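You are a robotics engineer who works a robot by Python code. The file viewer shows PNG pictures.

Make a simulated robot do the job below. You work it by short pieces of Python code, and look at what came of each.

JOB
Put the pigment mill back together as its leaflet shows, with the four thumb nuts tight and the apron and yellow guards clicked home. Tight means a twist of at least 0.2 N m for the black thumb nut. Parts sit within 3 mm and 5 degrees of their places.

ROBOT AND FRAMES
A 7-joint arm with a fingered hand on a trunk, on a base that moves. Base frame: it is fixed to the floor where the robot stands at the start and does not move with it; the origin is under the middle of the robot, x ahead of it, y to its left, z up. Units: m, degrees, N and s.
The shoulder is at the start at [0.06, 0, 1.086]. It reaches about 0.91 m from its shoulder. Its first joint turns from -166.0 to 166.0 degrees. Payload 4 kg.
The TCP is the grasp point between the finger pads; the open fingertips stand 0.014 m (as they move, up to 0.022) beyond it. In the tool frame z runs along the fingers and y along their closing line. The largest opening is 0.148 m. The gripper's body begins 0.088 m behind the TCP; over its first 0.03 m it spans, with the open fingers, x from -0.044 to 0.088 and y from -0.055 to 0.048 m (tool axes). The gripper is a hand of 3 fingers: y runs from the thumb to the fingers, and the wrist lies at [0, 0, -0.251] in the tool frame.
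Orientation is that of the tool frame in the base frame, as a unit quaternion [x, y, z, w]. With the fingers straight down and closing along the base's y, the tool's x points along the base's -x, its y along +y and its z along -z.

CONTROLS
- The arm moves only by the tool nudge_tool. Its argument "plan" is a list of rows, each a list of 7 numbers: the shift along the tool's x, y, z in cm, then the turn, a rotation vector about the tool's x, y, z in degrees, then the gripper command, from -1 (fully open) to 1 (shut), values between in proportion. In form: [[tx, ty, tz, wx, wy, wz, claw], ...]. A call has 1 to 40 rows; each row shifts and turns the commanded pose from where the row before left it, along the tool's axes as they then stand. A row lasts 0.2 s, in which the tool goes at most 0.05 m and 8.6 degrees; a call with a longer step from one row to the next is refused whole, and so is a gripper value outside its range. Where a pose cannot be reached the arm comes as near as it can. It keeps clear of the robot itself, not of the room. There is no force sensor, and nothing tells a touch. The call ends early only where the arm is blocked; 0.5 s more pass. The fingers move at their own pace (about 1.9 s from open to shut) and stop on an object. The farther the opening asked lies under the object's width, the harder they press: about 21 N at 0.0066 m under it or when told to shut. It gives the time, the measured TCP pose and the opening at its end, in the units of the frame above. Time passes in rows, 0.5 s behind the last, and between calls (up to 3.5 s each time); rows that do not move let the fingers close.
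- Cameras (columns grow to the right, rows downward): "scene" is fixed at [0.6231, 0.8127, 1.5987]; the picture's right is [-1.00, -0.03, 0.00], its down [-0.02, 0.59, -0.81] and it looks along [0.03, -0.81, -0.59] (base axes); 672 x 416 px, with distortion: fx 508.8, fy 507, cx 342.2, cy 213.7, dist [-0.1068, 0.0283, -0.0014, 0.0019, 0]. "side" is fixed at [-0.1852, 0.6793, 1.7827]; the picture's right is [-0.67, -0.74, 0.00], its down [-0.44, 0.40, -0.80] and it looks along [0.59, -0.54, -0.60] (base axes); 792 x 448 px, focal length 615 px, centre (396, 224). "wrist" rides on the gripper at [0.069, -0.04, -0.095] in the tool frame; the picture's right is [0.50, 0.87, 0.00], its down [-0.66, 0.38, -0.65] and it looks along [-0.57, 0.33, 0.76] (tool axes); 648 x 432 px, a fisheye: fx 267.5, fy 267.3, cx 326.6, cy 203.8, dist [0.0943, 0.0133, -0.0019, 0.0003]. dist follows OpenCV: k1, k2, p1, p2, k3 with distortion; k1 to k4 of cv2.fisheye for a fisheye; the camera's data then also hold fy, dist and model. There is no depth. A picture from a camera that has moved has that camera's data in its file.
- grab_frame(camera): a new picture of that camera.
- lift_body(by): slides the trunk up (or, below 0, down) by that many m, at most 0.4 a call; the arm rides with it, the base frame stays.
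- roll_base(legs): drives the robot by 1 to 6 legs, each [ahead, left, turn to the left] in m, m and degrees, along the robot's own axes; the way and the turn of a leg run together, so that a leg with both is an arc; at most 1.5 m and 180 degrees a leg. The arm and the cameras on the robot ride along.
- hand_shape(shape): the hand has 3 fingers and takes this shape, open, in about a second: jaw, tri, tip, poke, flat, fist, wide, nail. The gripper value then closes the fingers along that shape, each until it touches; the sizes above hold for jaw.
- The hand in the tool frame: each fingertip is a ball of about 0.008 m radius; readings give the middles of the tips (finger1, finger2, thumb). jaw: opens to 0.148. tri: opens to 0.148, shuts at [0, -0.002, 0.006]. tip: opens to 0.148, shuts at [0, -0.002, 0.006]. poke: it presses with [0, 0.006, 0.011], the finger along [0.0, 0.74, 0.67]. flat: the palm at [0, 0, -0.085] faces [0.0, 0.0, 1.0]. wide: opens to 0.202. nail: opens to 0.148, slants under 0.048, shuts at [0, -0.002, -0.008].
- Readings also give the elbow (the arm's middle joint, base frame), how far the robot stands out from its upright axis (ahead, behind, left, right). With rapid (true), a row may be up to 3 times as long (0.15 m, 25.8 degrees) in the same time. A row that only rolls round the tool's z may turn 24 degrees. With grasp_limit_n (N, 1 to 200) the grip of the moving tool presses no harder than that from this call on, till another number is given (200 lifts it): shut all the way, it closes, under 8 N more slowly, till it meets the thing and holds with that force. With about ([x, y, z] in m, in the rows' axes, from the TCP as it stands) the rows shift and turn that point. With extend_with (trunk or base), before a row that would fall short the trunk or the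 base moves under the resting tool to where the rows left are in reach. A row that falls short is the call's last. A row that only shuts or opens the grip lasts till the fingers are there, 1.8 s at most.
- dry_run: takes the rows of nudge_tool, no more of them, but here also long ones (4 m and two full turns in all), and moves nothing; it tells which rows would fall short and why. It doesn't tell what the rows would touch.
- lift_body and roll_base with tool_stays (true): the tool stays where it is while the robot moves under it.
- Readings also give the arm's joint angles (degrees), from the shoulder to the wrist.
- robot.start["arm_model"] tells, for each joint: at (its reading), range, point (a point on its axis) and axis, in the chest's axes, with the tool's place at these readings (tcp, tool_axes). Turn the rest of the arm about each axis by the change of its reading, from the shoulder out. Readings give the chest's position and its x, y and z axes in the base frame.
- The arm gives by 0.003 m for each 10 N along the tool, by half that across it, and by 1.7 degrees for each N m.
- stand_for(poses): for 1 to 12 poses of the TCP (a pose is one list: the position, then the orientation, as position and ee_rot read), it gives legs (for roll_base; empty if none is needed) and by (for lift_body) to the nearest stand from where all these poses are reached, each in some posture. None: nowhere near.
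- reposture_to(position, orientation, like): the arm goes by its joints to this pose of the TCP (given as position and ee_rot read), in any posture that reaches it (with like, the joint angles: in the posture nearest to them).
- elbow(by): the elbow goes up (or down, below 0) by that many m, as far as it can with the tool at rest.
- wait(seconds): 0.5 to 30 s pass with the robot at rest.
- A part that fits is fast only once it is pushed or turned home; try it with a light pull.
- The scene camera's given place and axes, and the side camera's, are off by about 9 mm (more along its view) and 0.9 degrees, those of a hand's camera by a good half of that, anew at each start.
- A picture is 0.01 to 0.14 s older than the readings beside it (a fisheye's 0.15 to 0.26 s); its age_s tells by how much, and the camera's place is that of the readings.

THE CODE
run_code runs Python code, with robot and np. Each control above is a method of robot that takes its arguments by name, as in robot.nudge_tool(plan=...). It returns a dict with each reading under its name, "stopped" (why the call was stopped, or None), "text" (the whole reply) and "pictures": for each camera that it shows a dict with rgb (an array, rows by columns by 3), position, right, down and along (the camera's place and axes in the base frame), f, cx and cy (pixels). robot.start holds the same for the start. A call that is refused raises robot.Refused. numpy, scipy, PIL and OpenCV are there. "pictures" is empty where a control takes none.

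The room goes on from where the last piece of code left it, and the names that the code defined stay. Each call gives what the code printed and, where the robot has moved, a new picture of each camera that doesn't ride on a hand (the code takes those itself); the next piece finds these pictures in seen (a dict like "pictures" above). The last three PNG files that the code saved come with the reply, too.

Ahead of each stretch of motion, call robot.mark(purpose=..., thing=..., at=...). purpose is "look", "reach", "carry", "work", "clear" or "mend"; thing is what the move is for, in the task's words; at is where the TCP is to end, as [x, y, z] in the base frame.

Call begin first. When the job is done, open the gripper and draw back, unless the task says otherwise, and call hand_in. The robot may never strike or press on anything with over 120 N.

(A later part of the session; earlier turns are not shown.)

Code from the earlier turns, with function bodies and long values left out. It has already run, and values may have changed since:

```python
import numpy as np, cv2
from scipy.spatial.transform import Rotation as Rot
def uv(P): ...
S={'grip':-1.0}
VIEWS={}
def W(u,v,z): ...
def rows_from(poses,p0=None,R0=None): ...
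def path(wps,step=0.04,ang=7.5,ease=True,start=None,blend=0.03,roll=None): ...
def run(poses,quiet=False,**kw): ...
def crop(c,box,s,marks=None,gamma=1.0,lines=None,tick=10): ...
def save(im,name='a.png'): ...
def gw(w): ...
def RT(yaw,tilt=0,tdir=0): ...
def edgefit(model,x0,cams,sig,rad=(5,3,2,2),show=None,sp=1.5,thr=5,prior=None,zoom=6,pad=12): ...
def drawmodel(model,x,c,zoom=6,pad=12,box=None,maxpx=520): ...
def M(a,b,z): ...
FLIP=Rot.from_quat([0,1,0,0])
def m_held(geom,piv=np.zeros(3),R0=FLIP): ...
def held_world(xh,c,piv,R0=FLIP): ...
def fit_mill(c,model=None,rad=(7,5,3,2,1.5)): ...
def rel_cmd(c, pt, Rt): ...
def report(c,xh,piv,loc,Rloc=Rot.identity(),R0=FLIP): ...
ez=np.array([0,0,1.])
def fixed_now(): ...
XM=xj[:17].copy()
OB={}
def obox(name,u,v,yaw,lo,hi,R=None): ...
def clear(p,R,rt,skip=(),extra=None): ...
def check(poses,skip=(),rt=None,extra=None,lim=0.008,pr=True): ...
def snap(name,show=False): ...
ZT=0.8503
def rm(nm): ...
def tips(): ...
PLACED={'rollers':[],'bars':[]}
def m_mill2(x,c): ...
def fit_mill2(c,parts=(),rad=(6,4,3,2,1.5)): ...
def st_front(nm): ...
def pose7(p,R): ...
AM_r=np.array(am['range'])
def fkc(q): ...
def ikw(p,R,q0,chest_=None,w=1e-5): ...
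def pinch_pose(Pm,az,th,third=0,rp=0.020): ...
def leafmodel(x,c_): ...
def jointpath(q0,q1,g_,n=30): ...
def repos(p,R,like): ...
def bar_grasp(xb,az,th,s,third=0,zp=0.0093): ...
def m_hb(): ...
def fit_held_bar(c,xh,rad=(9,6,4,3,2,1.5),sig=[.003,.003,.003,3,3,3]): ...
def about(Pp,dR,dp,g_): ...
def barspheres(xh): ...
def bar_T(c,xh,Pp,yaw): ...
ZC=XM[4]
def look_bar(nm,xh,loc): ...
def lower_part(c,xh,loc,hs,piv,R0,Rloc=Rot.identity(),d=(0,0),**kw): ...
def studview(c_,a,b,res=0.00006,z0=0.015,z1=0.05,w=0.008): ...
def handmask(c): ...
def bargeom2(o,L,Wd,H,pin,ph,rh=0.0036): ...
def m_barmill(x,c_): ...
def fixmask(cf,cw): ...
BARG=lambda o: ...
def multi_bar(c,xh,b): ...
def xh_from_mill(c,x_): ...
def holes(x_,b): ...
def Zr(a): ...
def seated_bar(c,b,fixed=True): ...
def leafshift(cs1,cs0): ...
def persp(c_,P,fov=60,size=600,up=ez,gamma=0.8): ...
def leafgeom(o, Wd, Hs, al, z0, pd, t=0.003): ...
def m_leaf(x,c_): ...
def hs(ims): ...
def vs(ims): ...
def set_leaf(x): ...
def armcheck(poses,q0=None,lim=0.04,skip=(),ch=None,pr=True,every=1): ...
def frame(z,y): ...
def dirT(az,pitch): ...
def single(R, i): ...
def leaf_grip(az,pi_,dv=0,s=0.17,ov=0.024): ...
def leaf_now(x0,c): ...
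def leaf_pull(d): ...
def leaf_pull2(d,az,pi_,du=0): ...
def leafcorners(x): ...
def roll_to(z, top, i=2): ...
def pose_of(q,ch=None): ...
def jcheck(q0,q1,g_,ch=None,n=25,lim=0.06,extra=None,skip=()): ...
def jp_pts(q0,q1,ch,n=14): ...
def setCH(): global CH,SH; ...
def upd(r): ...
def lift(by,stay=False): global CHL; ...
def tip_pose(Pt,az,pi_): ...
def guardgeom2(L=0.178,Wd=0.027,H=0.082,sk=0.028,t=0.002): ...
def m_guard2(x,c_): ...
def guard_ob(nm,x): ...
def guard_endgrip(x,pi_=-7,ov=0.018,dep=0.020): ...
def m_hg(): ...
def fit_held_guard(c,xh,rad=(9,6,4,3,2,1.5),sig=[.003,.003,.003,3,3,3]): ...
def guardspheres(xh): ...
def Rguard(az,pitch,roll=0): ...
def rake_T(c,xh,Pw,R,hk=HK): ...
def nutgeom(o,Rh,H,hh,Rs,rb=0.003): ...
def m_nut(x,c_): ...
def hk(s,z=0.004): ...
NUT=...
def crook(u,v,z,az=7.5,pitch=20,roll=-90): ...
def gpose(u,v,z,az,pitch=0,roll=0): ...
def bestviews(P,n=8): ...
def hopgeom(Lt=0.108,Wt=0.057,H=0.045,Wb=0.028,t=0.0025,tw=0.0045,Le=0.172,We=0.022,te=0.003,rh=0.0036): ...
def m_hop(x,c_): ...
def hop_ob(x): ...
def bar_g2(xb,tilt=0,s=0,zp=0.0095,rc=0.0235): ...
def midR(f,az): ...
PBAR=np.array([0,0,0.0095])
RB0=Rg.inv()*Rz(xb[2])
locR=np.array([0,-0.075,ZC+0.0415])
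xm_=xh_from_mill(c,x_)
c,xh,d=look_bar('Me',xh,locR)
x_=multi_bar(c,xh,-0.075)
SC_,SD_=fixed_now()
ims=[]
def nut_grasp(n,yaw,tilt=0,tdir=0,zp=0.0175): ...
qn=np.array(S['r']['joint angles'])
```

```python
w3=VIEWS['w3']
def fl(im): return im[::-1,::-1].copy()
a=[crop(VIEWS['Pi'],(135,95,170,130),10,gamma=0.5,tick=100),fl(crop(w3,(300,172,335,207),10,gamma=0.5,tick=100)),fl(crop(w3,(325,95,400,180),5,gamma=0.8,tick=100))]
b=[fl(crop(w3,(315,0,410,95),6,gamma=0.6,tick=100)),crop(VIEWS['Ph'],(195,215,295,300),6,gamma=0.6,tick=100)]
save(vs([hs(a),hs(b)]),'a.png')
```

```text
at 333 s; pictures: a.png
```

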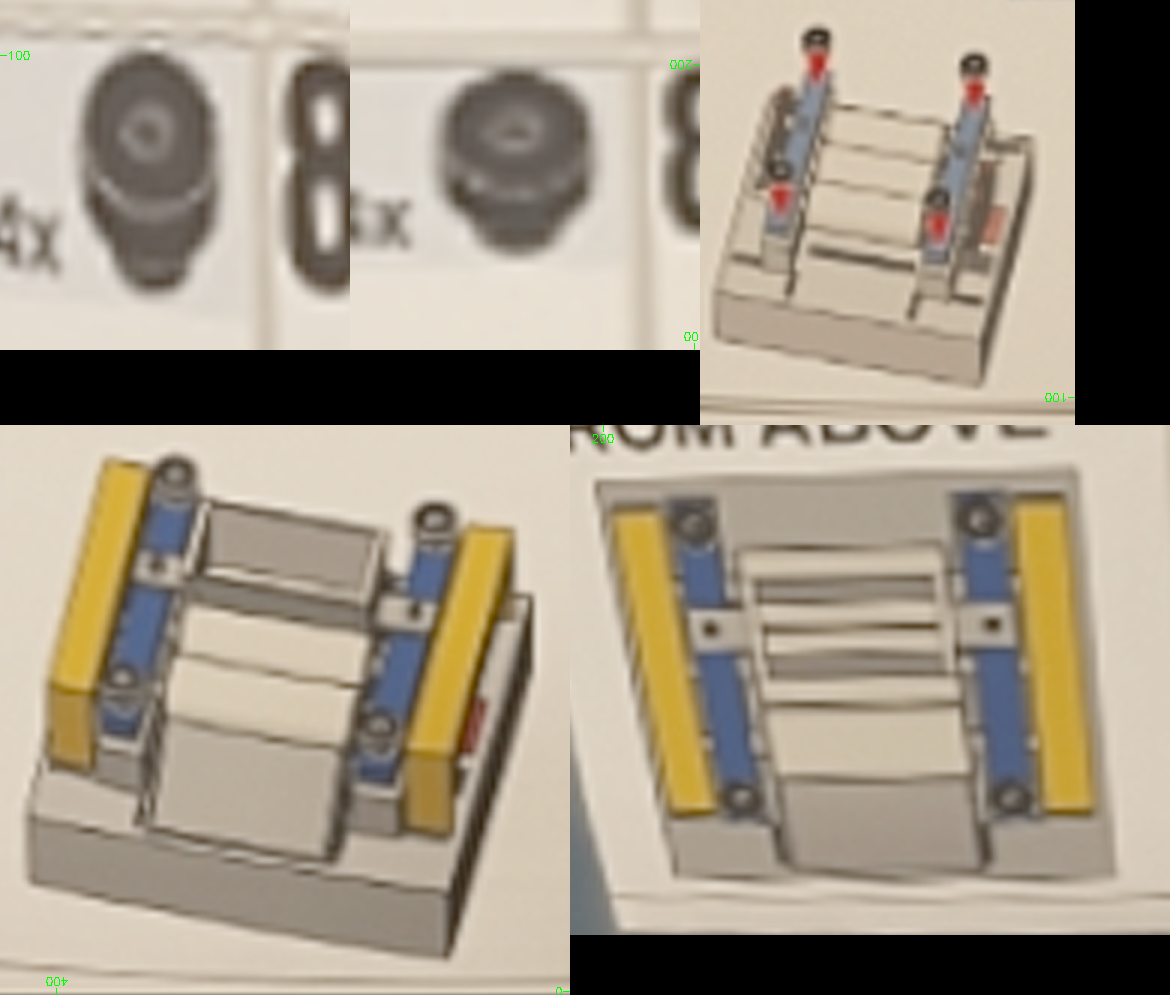

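```python
p0,R0_,g_=S['cp'].copy(),S['cR'],S['grip']
go=gw(0.042)
run([(p0-0.002*ez,R0_,g_)]*2)
robot.mark(purpose='clear',thing='right blue bar',at=[float(x) for x in p0+0.04*ez])
run([(p0-0.001*ez,R0_,gw(0.033)),(p0+0.002*ez,R0_,go)],quiet=True)
obox('barRs',XM[0],XM[1],XM[2],(-0.0945,-0.086,ZC+0.014),(0.0945,-0.064,ZC+0.029)); obox('pinR',XM[0],XM[1],XM[2],(0.0195,-0.078,ZC+0.029),(0.0255,-0.072,ZC+0.0425))
PLACED['bars']=[0.075,-0.075]
pg,Rg=nut_grasp(NUT['nut1'],180)
wp=[(p0+0.035*ez,R0_,go),(W(0.68,-0.375,1.05),Rg,go),(pg+0.045*ez,Rg,go)]
ps=path(wp,step=0.04,blend=0.04)
check(ps,lim=0.02)
robot.mark(purpose='reach',thing='first black thumb nut',at=[float(x) for x in pg])
run(ps+[ps[-1]]*2)
c=snap('Na')
SC_,SD_=fixed_now()
for cf in (SC_,SD_): fixmask(cf,c); fit_mill(cf,m_mill2,(3,2,1.5,1.2))
x_,sd=edgefit(m_barmill,[0,-0.075,ZC+0.0141,0,0,0,0.189,0.022,0.015,0.0225,0.0135],[SC_,SD_],[.001,.001,.003,1,2,0.5,0,0,0,0,0],rad=(5,3,2,1.5,1.2),sp=1.5); print('bar',(x_[:3]-[0,-0.075,ZC])*1000,x_[3:6],edgefit.q)
xn,sdn=edgefit(m_nut,np.r_[NUT['nut1'],0,0.013,0.024,0.012,0.007],[c],[.004,.004,0,0,0,0,0],rad=(9,6,4,3,2,1.5)); print(xn,sdn,edgefit.q)
save([drawmodel(m_nut,xn,c,6,20),drawmodel(m_barmill,x_,SC_,7,10,maxpx=700)],'a.png')
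```

```text
t 334.0 stop None p [ 0.6246 -0.1574  1.006 ] err mm [-0.5  1.2 -2. ] deg [-0.1   0.18 -0.16] w 0.0286 q [-9.7, 12.3, -23.5, 111.7, 10.5, 59.1, 72.0] trunk [-0.517, 0.073]
clearance mm {'pinR': (19.7, 0)}
t 337.3 stop None p [ 0.7817 -0.1777  0.9175] err mm [ 1.2 -0.1 -1.3] deg [ 0.13 -0.1  -0.31] w 0.0424 q [-0.7, 42.5, -20.8, 81.5, 16.4, 59.0, 66.9] trunk [-0.517, 0.073]
mill [ 0.394 -2.218] -0.04354134967986456 -0.7136388788328449 [ 0.0599 -0.1989] (269, 0.1935367808256035)
mill [-1.2921  0.2876] 0.11503915717689273 0.28615592945170076 [ 0.0225 -0.0639] (272, 0.19154339011932897)
bar [ 0.4195  0.8946 14.1968] [-0.8893  0.1339 -0.101 ] (365, 0.15679993391087355)
[ 0.703  -0.3804  0.      0.013   0.024   0.012   0.007 ] [0.0001 0.0001 0.     0.     0.     0.     0.    ] (88, 0.2930186852512484)
at 337 s; pictures: scene, side, a.png
```

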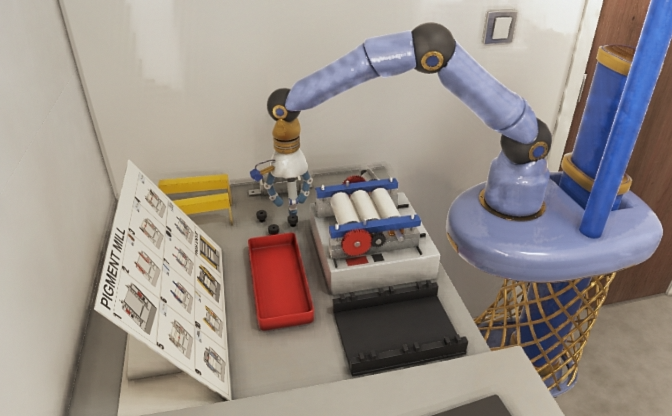

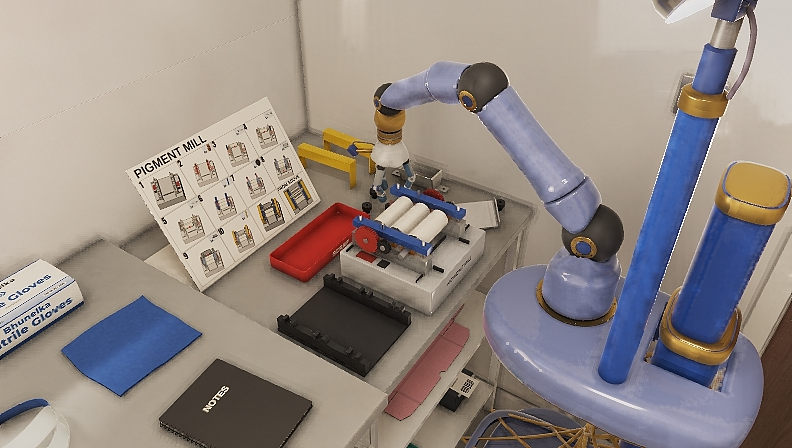

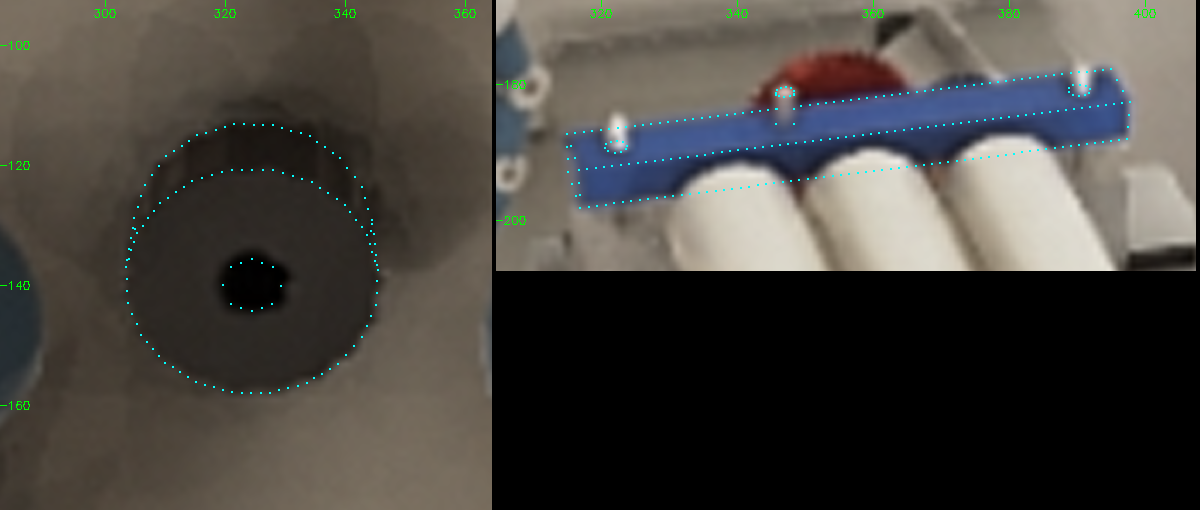

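```python
NUT['nut1']=xn[:2].copy()
pg,Rg=nut_grasp(NUT['nut1'],180); pc,Rc_=rel_cmd(c,pg,Rg)
ps=path([(pc,Rc_,go)],step=0.02)
run(ps+[(pc,Rc_,gw(0.034)),(pc,Rc_,gw(0.026)),(pc,Rc_,gw(0.018))])
c=snap('Nb'); print(tips())
PN=np.array([0,0,0.018]); ND=[0.013,0.024,0.012,0.007,0.0035]
def m_hn(): return m_held(lambda o: nutgeom(o,*ND),PN,FLIP)
print(FLIP.as_rotvec(degrees=True))
def fit_held_nut(c,xh,rad=(9,6,4,3,2,1.5),sig=[.002,.002,.002,4,4,0]):
    c.pop('hm',None); xh,sd=edgefit(m_hn(),xh,[c],sig,rad=rad,sp=1.5); p,R=held_world(xh,c,PN,FLIP); T=c['P']+c['Rt'].apply(np.array(S['r']['fingertips']))
    tn=R.inv().apply(T-p); print('held',xh[:3]*1000,xh[3:],edgefit.q,'sd',sd[:3]*1000,sd[3:5],'world',uv(p),'z',uv(R.apply(ez))); print('tips on nut r,z',np.round(np.c_[np.hypot(tn[:,0],tn[:,1]),tn[:,2]]*1000,1).tolist()); return xh
xh=fit_held_nut(c,np.array([0,0,0.005,0,0,0]))
save([crop(c,(250,100,410,250),4,gamma=0.6),drawmodel(m_hn(),xh,c,4,box=(250,100,410,250),maxpx=700)],'a.png')
```

```text
t 339.8 stop None p [ 0.7784 -0.1775  0.8738] err mm [ 0.1  0.  -0.4] deg [-0.11 -0.08 -0.15] w 0.0295 q [-0.5, 45.9, -19.8, 84.0, 17.3, 53.1, 65.8] trunk [-0.517, 0.073]
[[14.1, 8.0, 2.9], [-14.5, 8.2, 2.9], [0.0, -17.9, 3.6]]
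[  0. 180.   0.]
held [-1.1713 -0.5102  3.6118] [-2.635   0.3321  0.    ] (65, 0.22823179966556448) sd [0.3654 0.21   0.6209] [1.2719 0.6811] world [ 0.701  -0.3809  0.8521] z [-0.0057  0.0507  0.9987]
tips on nut r,z [[17.5, 18.2], [15.9, 18.4], [17.4, 18.8]]
at 340 s; pictures: scene, side, a.png
```

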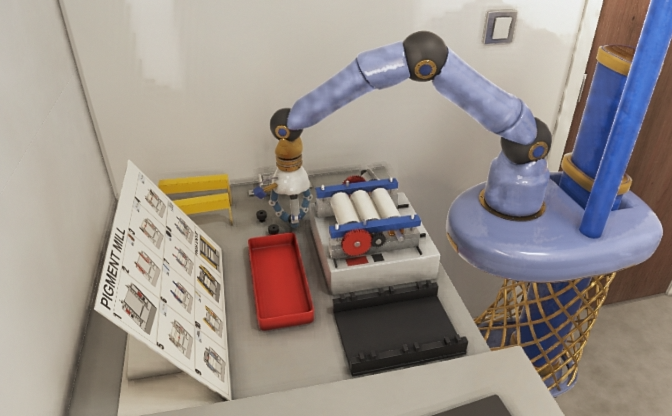

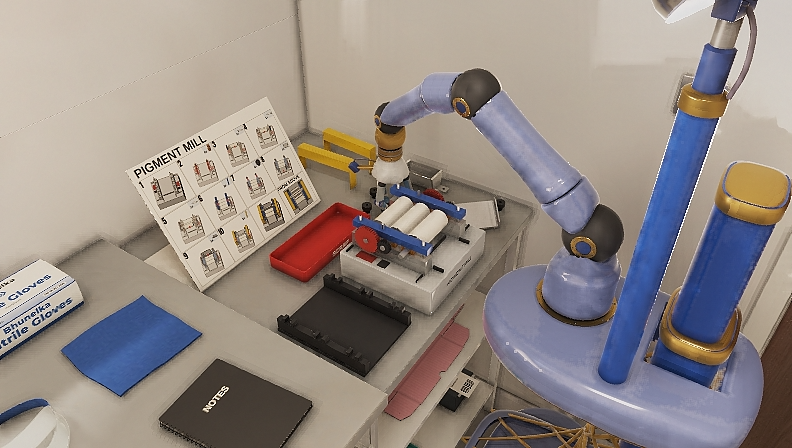

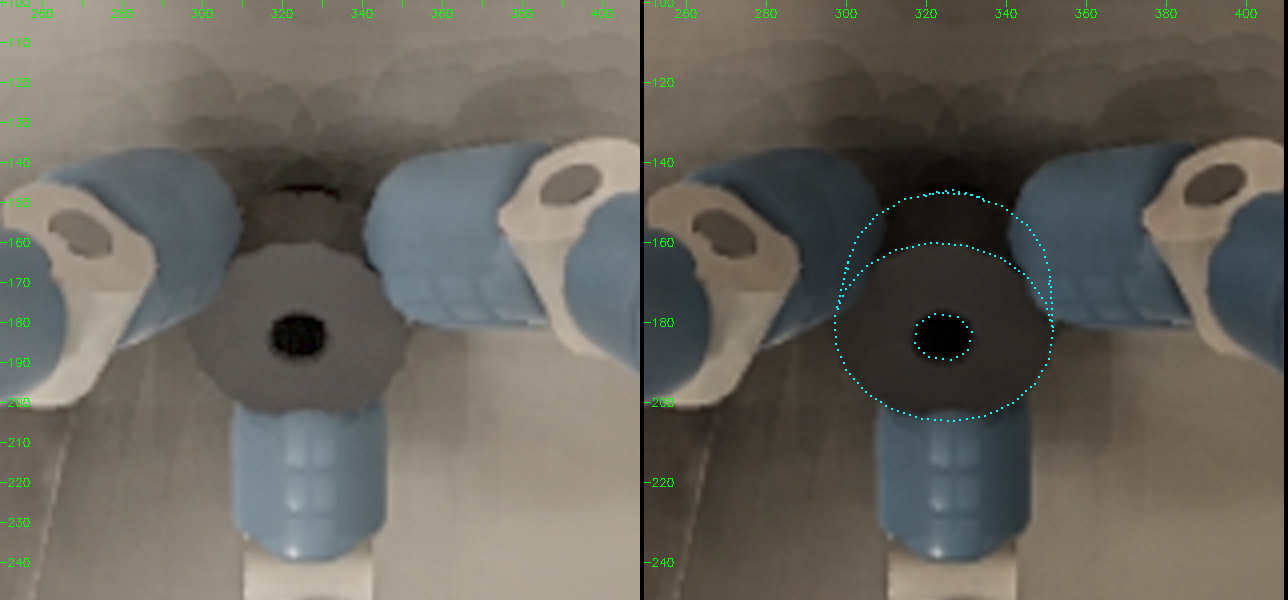

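```python
def yaw_now(R=None):
    x=uv((R or S['cR']).apply([1,0,0])); return np.degrees(np.arctan2(x[1],x[0]))+180
def spinpath(pts,dyaw,Rend,g_,f0=0.0,f1=1.0,step=0.035,ang=20,blend=0.04,g1=None):
    """move through pts, turning dyaw about the vertical between fractions f0 and f1 of the way; ends in Rend"""
    R0=S['cR']; fine=path([(p,R0,g_) for p in pts],step=0.002,ease=False,blend=blend); P=np.array([S['cp']]+[f[0] for f in fine]); s=np.r_[0,np.cumsum(np.linalg.norm(np.diff(P,axis=0),axis=1))]; L=s[-1]
    f=np.clip((s/L-f0)/(f1-f0),0,1); f=0.5*f+0.5*f*f*(3-2*f)
    d=np.maximum(np.diff(s)/step,np.abs(np.diff(f)*dyaw)/ang); T=np.r_[0,np.cumsum(d)]; n=int(np.ceil(T[-1]+1)); w=np.ones(n); w[0]=w[-1]=0.5; tt=np.cumsum(w)/w.sum()*T[-1]
    dR=(Zr(dyaw)*R0).inv()*Rend; out=[]
    for t in tt:
        ff=np.interp(t,T,f); out.append((np.array([np.interp(t,T,P[:,k]) for k in range(3)]),Zr(dyaw*ff)*R0*Rot.from_rotvec(dR.as_rotvec()*ff),g_ if g1 is None else g_+(g1-g_)*ff))
    return out
STUD={'RR':(0.08,-0.075),'RL':(0.08,0.075),'FR':(-0.08,-0.075),'FL':(-0.08,0.075)}
ZTIP=ZC+0.0415
xh=np.array([-0.0005,-0.0008,0.0033,-1.8,0.2,0])
def nut_T(xh,Pb,yaw):
    R=RT(yaw)*Rot.from_rotvec(xh[3:],degrees=True).inv(); return Pb+PN-R.apply(xh[:3]),R
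pe,Re=nut_T(xh,M(*STUD['RR'],ZTIP+0.007),180+232)
p0=S['cp']
ps=spinpath([p0+0.09*ez,W(0.69,-0.367,pe[2]+0.015),pe+0.018*ez,pe],232,Re,S['grip'],f0=0.22,f1=0.97); print(len(ps))
nsp=(np.array([[0,0,0.003],[0,0,0.014]]),np.array([0.0135,0.008]))
check(ps,rt=0.017,extra=nsp,lim=0.02,skip=('nut1','table')); Q=armcheck(ps)
print(robot.dry_run(plan=rows_from(ps))['text'])
```

```text
15
clearance mm {'studFR': (7.8, 14), 'barRs': (18.8, 14)}
arm clearance {} ik err mm 0.0 q end [  26.   22.   26.   96.  -11.   64. -139.]
every row is in reach
fingertips at the last pose, as now bent (base frame): [[0.687, -0.141, 1.024], [0.698, -0.114, 1.024], [0.716, -0.138, 1.024]]
at 340 s; pictures: scene, side
```

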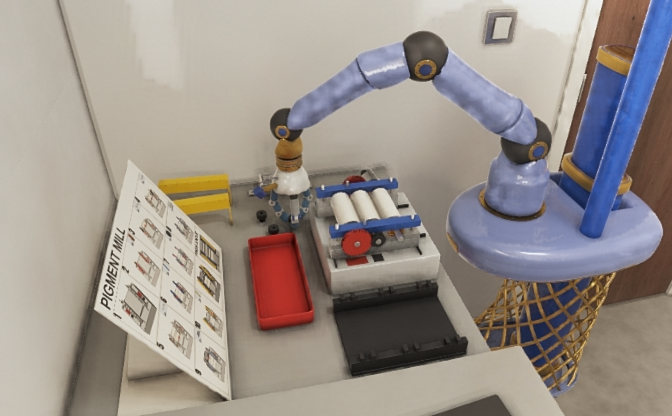

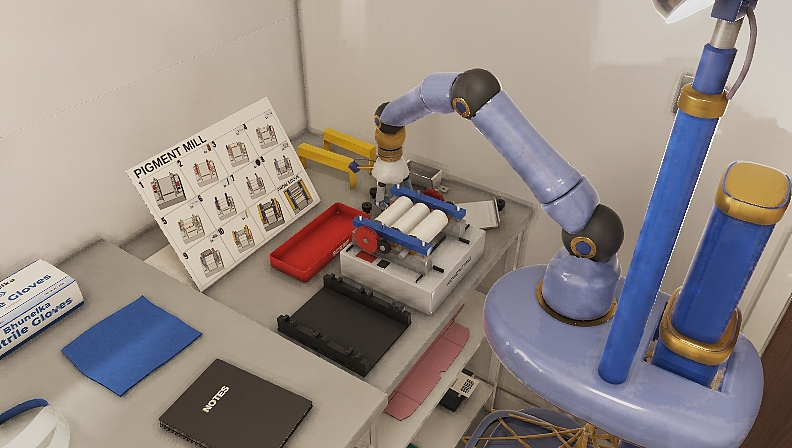

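```python
robot.mark(purpose='carry',thing='first black thumb nut',at=[float(x) for x in pe])
run(ps+[ps[-1]]*3,rapid=True); rm('nut1')
def look_nut(nm,xh,st,show=True):
    c=snap(nm); xh=fit_held_nut(c,xh); fit_mill2(c,m_hn()(xh,c)); d=report(c,xh,PN,np.r_[STUD[st],ZTIP],Rloc=Rot.identity(),R0=FLIP)
    T=np.array(S['r']['fingertips']); print(tips(),'defl',(c['P']-c['cp'])*1000)
    if show: save([drawmodel(lambda x_,c_:m_mill2(c['xm'],c_)+m_hn()(xh,c_),None,c,1.5,box=(40,0,600,400),maxpx=900),crop(c,(270,90,380,220),5,gamma=0.6)],'a.png')
    return c,xh,d
c,xh,d=look_nut('Nc',xh,'RR')
```

```text
t 343.5 stop None p [ 0.6992 -0.1297  1.028 ] err mm [ 0.1  1.4 -0.5] deg [-0.1   0.37 -0.03] w 0.0295 q [26.5, 22.0, 26.8, 95.2, -11.9, 64.3, -138.2] trunk [-0.517, 0.073]
held [ 0.1113 -1.0132  1.4708] [0.2041 3.6385 0.    ] (67, 0.2312012906873908) sd [0.2733 0.1786 0.4779] [0.7336 0.4338] world [ 0.6388 -0.3152  1.0085] z [0.0158 0.0693 0.9975]
tips on nut r,z [[17.1, 15.2], [18.6, 16.9], [16.9, 15.8]]
mill [ 0.0903 -0.4522] -0.1981149024874047 1.272686878186194 [ 0.1438 -0.3608] (289, 0.21666184261952348)
part vs seat mm [0.25 0.07 6.76] deg [-3.28  3.02 52.73]
[[14.1, 9.1, 3.4], [-15.9, 8.2, 3.6], [0.0, -17.9, 3.6]] defl [-0.0186  1.0721 -0.5259]
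at 344 s; pictures: scene, side, a.png
```

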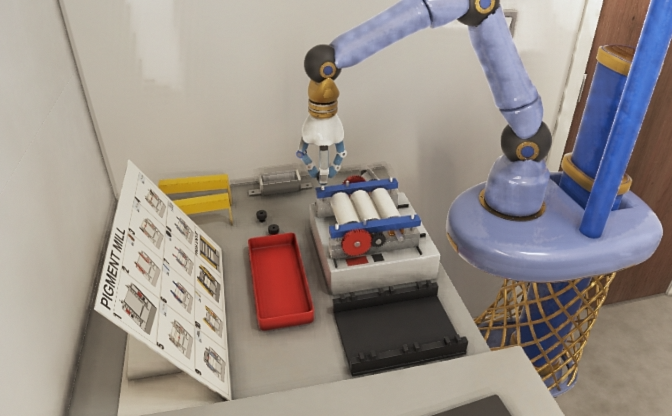

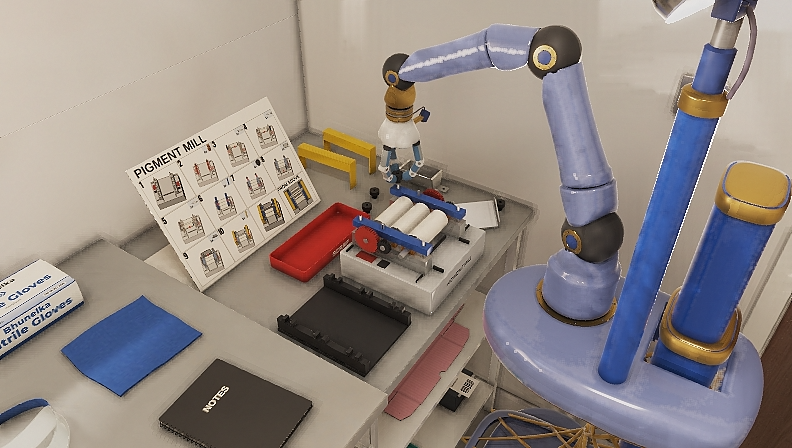

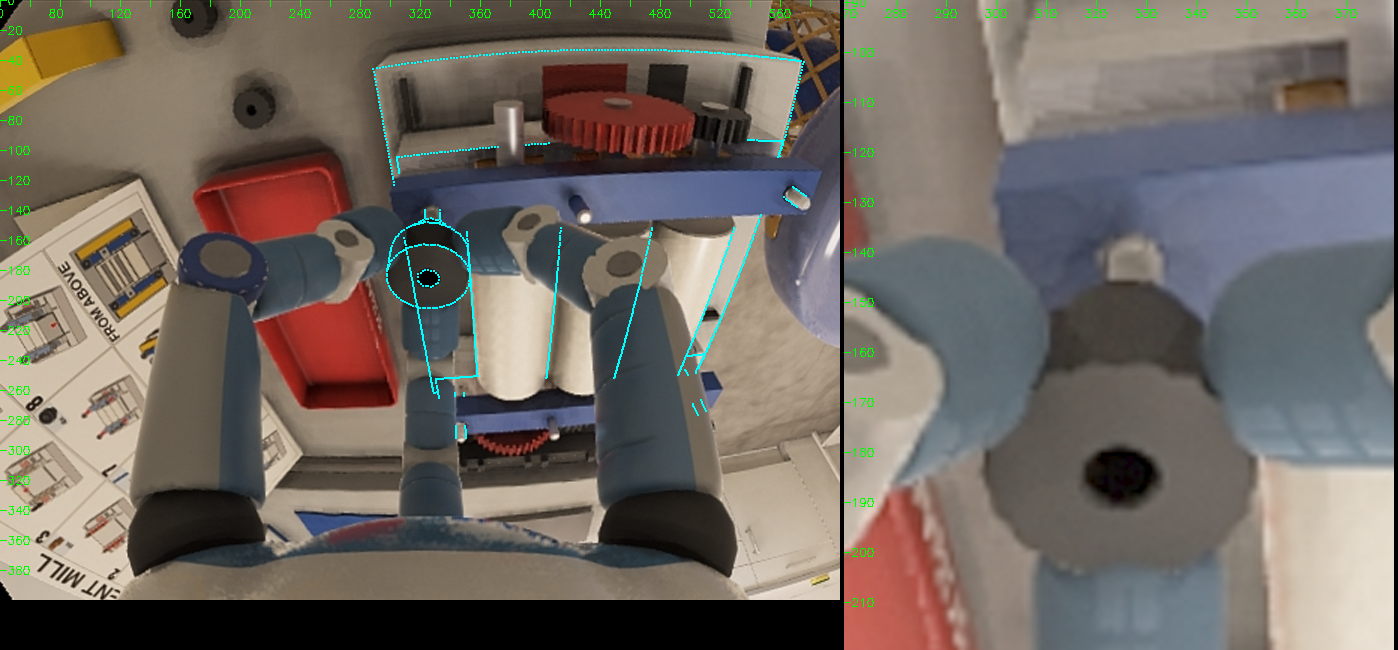

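```python
def studpics(st,c=None,z=0.045,half=0.03,size=420):
    cs,cd=fixed_now(); P=M(*STUD[st],ZC+z)
    return hs([persp(cc,P,fov=np.degrees(2*np.arctan(half/np.linalg.norm(P-cc['position']))),size=size,gamma=0.6) for cc in ([cs,cd]+([c] if c is not None else []))])
save(studpics('RR',c,z=0.05),'b.png')
def m_nut3(x,c_): 
    p=W(x[7],x[8],ZT) if c_ is VIEWS['Na'] else None
    return [(*nutgeom(c_['position']-p,*x[:5]),p,Rot.identity())]
for k,n0 in (('Ma',(0.703,-0.3804)),('Gl',(0.7556,-0.3507)),('Gn',(0.774,-0.419))):
    try:
        x,sd=edgefit(m_nut,np.r_[n0,0,0.013,0.024,0.012,0.007],[VIEWS[k]],[.003,.003,0,.001,.002,.002,.001],rad=(5,3,2,1.5)); print(k,np.round(x,4),np.round(sd*1000,2),edgefit.q)
    except Exception as e: print(k,e)
x,sd=edgefit(m_nut,np.r_[0.703,-0.3804,0,0.013,0.024,0.012,0.007],[VIEWS['Ma'],VIEWS['Na']],[.003,.003,0,.001,.002,.002,.001],rad=(5,3,2,1.5)); print(np.round(x,4),np.round(sd*1000,2),edgefit.q)
ims=[drawmodel(m_nut,x,VIEWS[k],8,12) for k in ('Ma','Na')]
x3,sd=edgefit(m_nut,np.r_[NUT['nut3'],0,0.013,0.024,0.012,0.007],[VIEWS['Ma']],[.005,.005,0,.001,.002,.002,.001],rad=(7,5,3,2,1.5)); print(np.round(x3,4),np.round(sd*1000,2),edgefit.q)
save(ims+[drawmodel(m_nut,x3,VIEWS['Ma'],10,12)],'a.png')
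```

```text
Ma [ 0.7027 -0.3793  0.      0.0131  0.0245  0.0121  0.007 ] [0.81 0.74 0.   0.17 1.83 0.5  1.  ] (102, 0.28336411936240713)
Gl [ 0.7535 -0.3504  0.      0.0131  0.0243  0.0115  0.0076] [0.68 0.38 0.   0.12 0.86 0.4  0.65] (79, 0.17457700449096525)
Gn [ 0.7725 -0.4194  0.      0.013   0.0241  0.012   0.007 ] [0.87 1.33 0.   0.23 1.62 1.96 1.  ] (104, 0.21794398642892518)
[ 0.7035 -0.3799  0.      0.013   0.026   0.012   0.0071] [0.11 0.07 0.   0.06 0.21 0.4  0.35] (195, 0.26725186759174063)
[ 0.4695 -0.5497  0.      0.0132  0.0241  0.0115  0.0073] [0.96 0.39 0.   0.24 0.54 0.55 0.39] (53, 0.11175067321941584)
at 344 s; pictures: b.png, a.png
```

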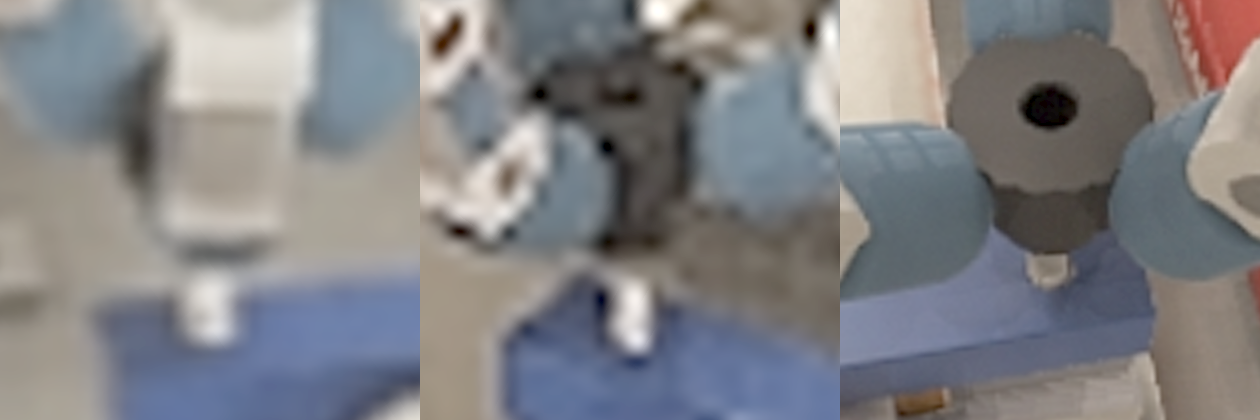

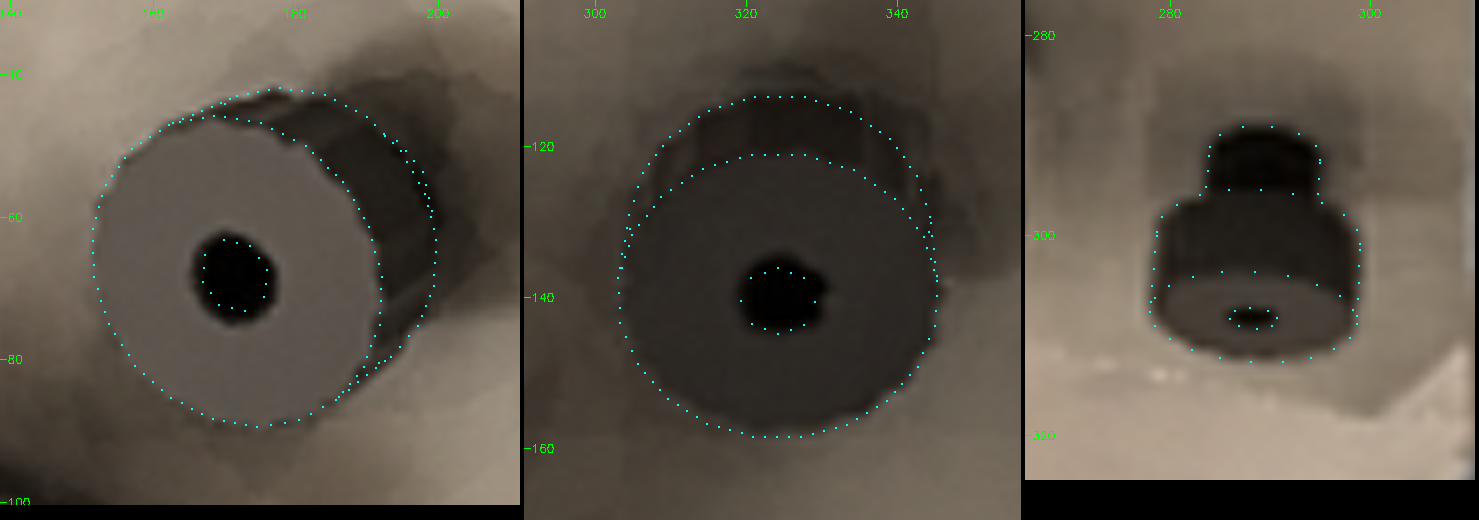

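```python
p0,R0_,g_=S['cp'].copy(),S['cR'],S['grip']
run([(p0-h*ez,R0_,g_) for h in (0.003,0.0055,0.0075,0.009,0.010,0.010,0.010)])
c,xh,d=look_nut('Nd',xh,'RR')
save(studpics('RR',c,z=0.05),'b.png')
```

```text
t 345.0 stop None p [ 0.6994 -0.131   1.0177] err mm [ 0.3  0.1 -0.8] deg [-0.13 -0.2  -0.03] w 0.0289 q [26.5, 22.2, 26.6, 96.7, -12.3, 62.1, -137.9] trunk [-0.517, 0.073]
held [ 0.4491 -0.6217  1.6086] [1.1981 3.1906 0.    ] (63, 0.25582467791343316) sd [0.3104 0.2063 0.5212] [0.8284 0.5105] world [ 0.6386 -0.3162  0.9982] z [-0.0109  0.0764  0.997 ]
tips on nut r,z [[16.7, 15.7], [18.0, 16.3], [16.5, 16.1]]
mill [-0.1406 -0.5008] -0.05566185059874462 1.064028916244019 [ 0.118 -0.344] (295, 0.23793263263622239)
part vs seat mm [ 0.03 -1.1  -3.32] deg [-4.32  1.75 52.56]
[[14.1, 9.1, 3.4], [-14.5, 9.1, 4.3], [-0.6, -17.1, 3.2]] defl [ 0.0291  0.2301 -0.6739]
at 345 s; pictures: scene, side, a.png, b.png
```

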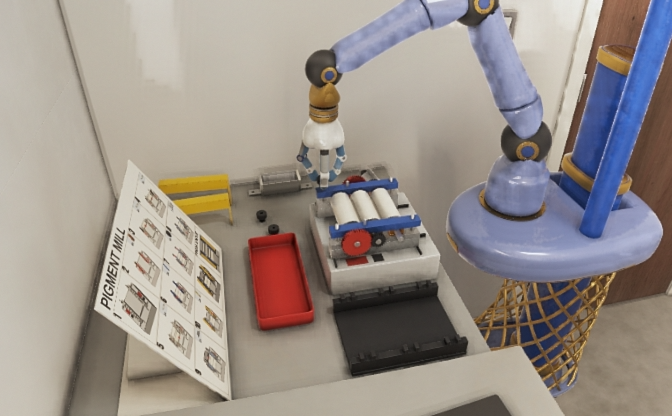

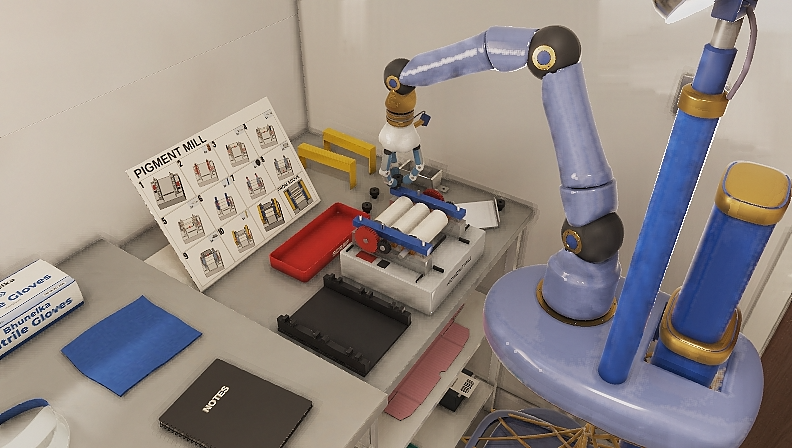

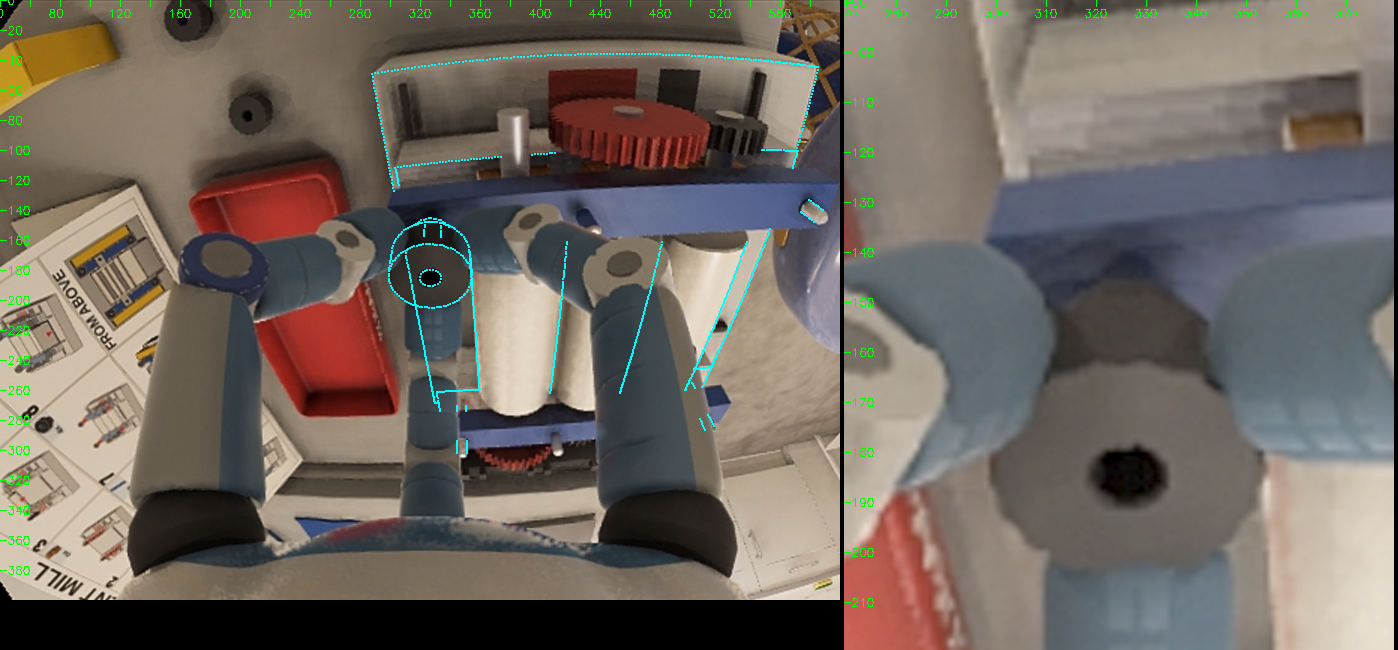

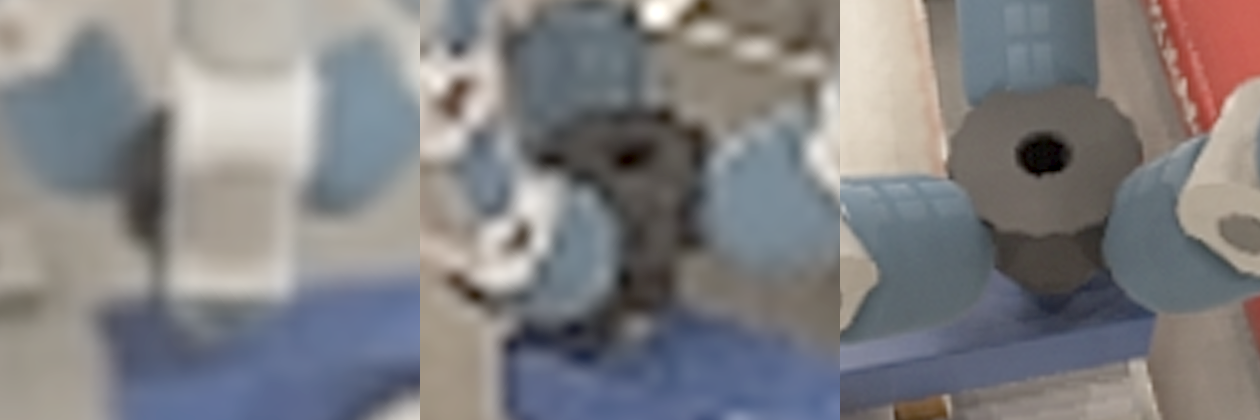

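```python
p1=S['cp'].copy()
run([(p1-h*ez,R0_,g_) for h in (0.0012,0.0024,0.003,0.003,0.003)])
c,xh,d=look_nut('Ne',xh,'RR')
save(studpics('RR',c,z=0.05),'b.png')
```

```text
t 346.2 stop None p [ 0.6984 -0.1303  1.0152] err mm [-0.7  0.8 -0.3] deg [-0.13 -0.2  -0.03] w 0.0289 q [26.4, 22.5, 26.5, 96.9, -12.5, 61.8, -137.7] trunk [-0.517, 0.073]
held [ 0.272 -0.49   1.705] [0.7084 4.2401 0.    ] (64, 0.27659967076595193) sd [0.3222 0.2084 0.5403] [0.8532 0.5601] world [ 0.6381 -0.3161  0.9954] z [0.0086 0.0864 0.9962]
tips on nut r,z [[16.7, 15.4], [17.7, 16.6], [16.6, 16.4]]
mill [-0.3685 -0.2834] -0.06683898591345105 0.7969314133992643 [ 0.0993 -0.2634] (299, 0.22755188790996336)
part vs seat mm [-0.27 -1.3  -5.78] deg [-4.38  2.97 52.49]
[[14.1, 9.1, 3.4], [-14.5, 9.1, 4.3], [-0.6, -17.1, 3.2]] defl [-0.0806  0.1883 -0.4039]
at 346 s; pictures: scene, side, a.png, b.png
```

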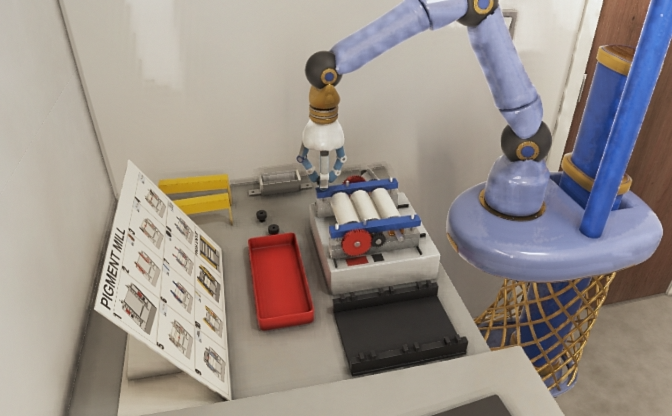

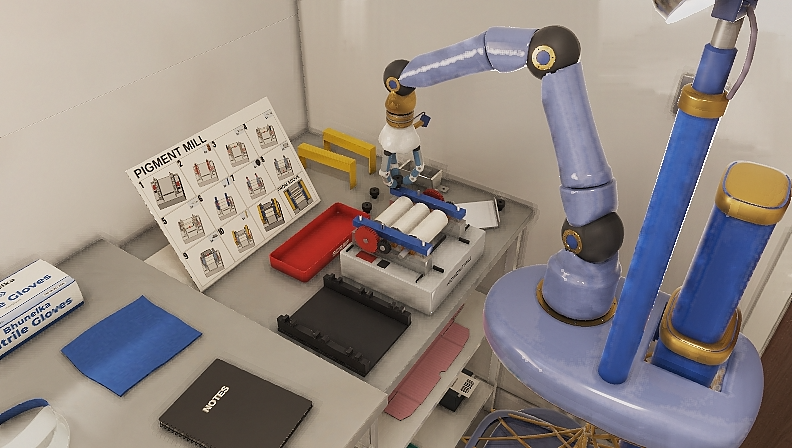

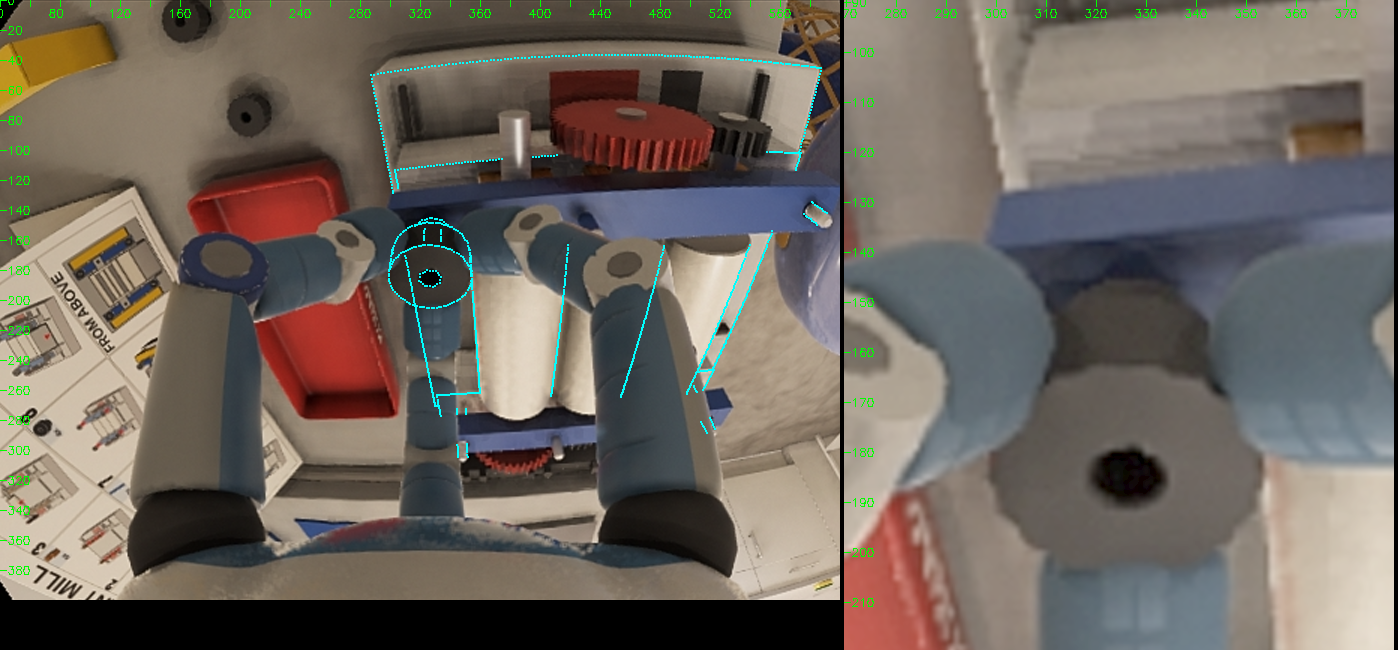

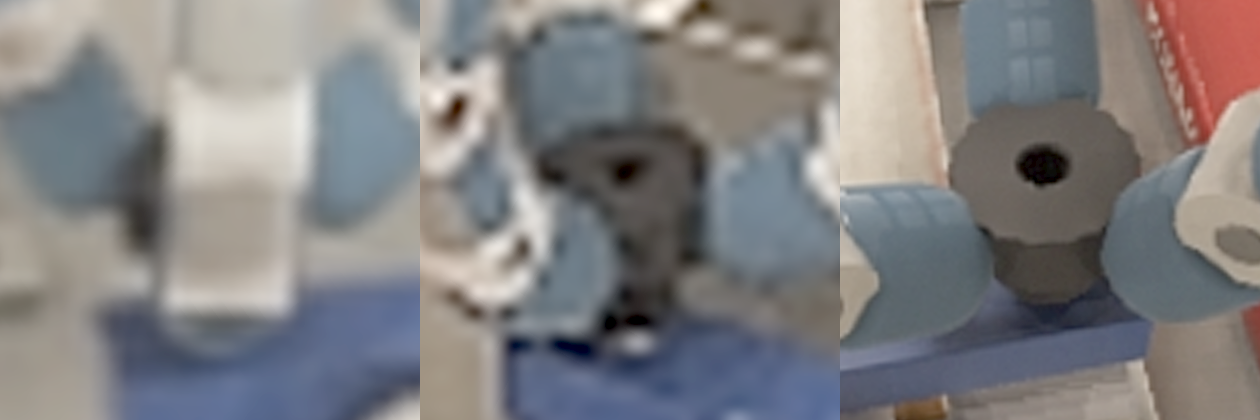

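```python
p1=S['cp'].copy()
run([(p1-h*ez,R0_,g_) for h in (0.0012,0.0024,0.003,0.003,0.003)])
c,xh,d=look_nut('Nf',xh,'RR')
save(studpics('RR',c,z=0.045),'b.png')
```

```text
t 347.3 stop None p [ 0.6996 -0.1321  1.015 ] err mm [ 0.5 -1.   2.5] deg [-0.03 -0.14 -0.19] w 0.0289 q [26.5, 22.5, 26.5, 97.1, -12.4, 61.4, -137.8] trunk [-0.517, 0.073]
held [ 0.5492 -0.6227  1.1226] [-1.3435  2.5785  0.    ] (72, 0.29261196784972066) sd [0.334  0.1999 0.5299] [0.9496 0.7109] world [ 0.6385 -0.3164  0.9954] z [0.0172 0.0392 0.9991]
tips on nut r,z [[16.5, 14.9], [17.6, 16.6], [17.5, 16.7]]
mill [ 0.4263 -0.3998] -0.07357587199082516 1.414614584834987 [ 0.1311 -0.222 ] (298, 0.2155327884031597)
part vs seat mm [-0.75 -1.4  -6.33] deg [-1.68  2.19 52.49]
[[14.1, 9.1, 3.4], [-14.4, 8.5, 3.0], [0.0, -18.1, 2.9]] defl [ 0.6858 -0.4304  2.0287]
at 347 s; pictures: scene, side, a.png, b.png
```

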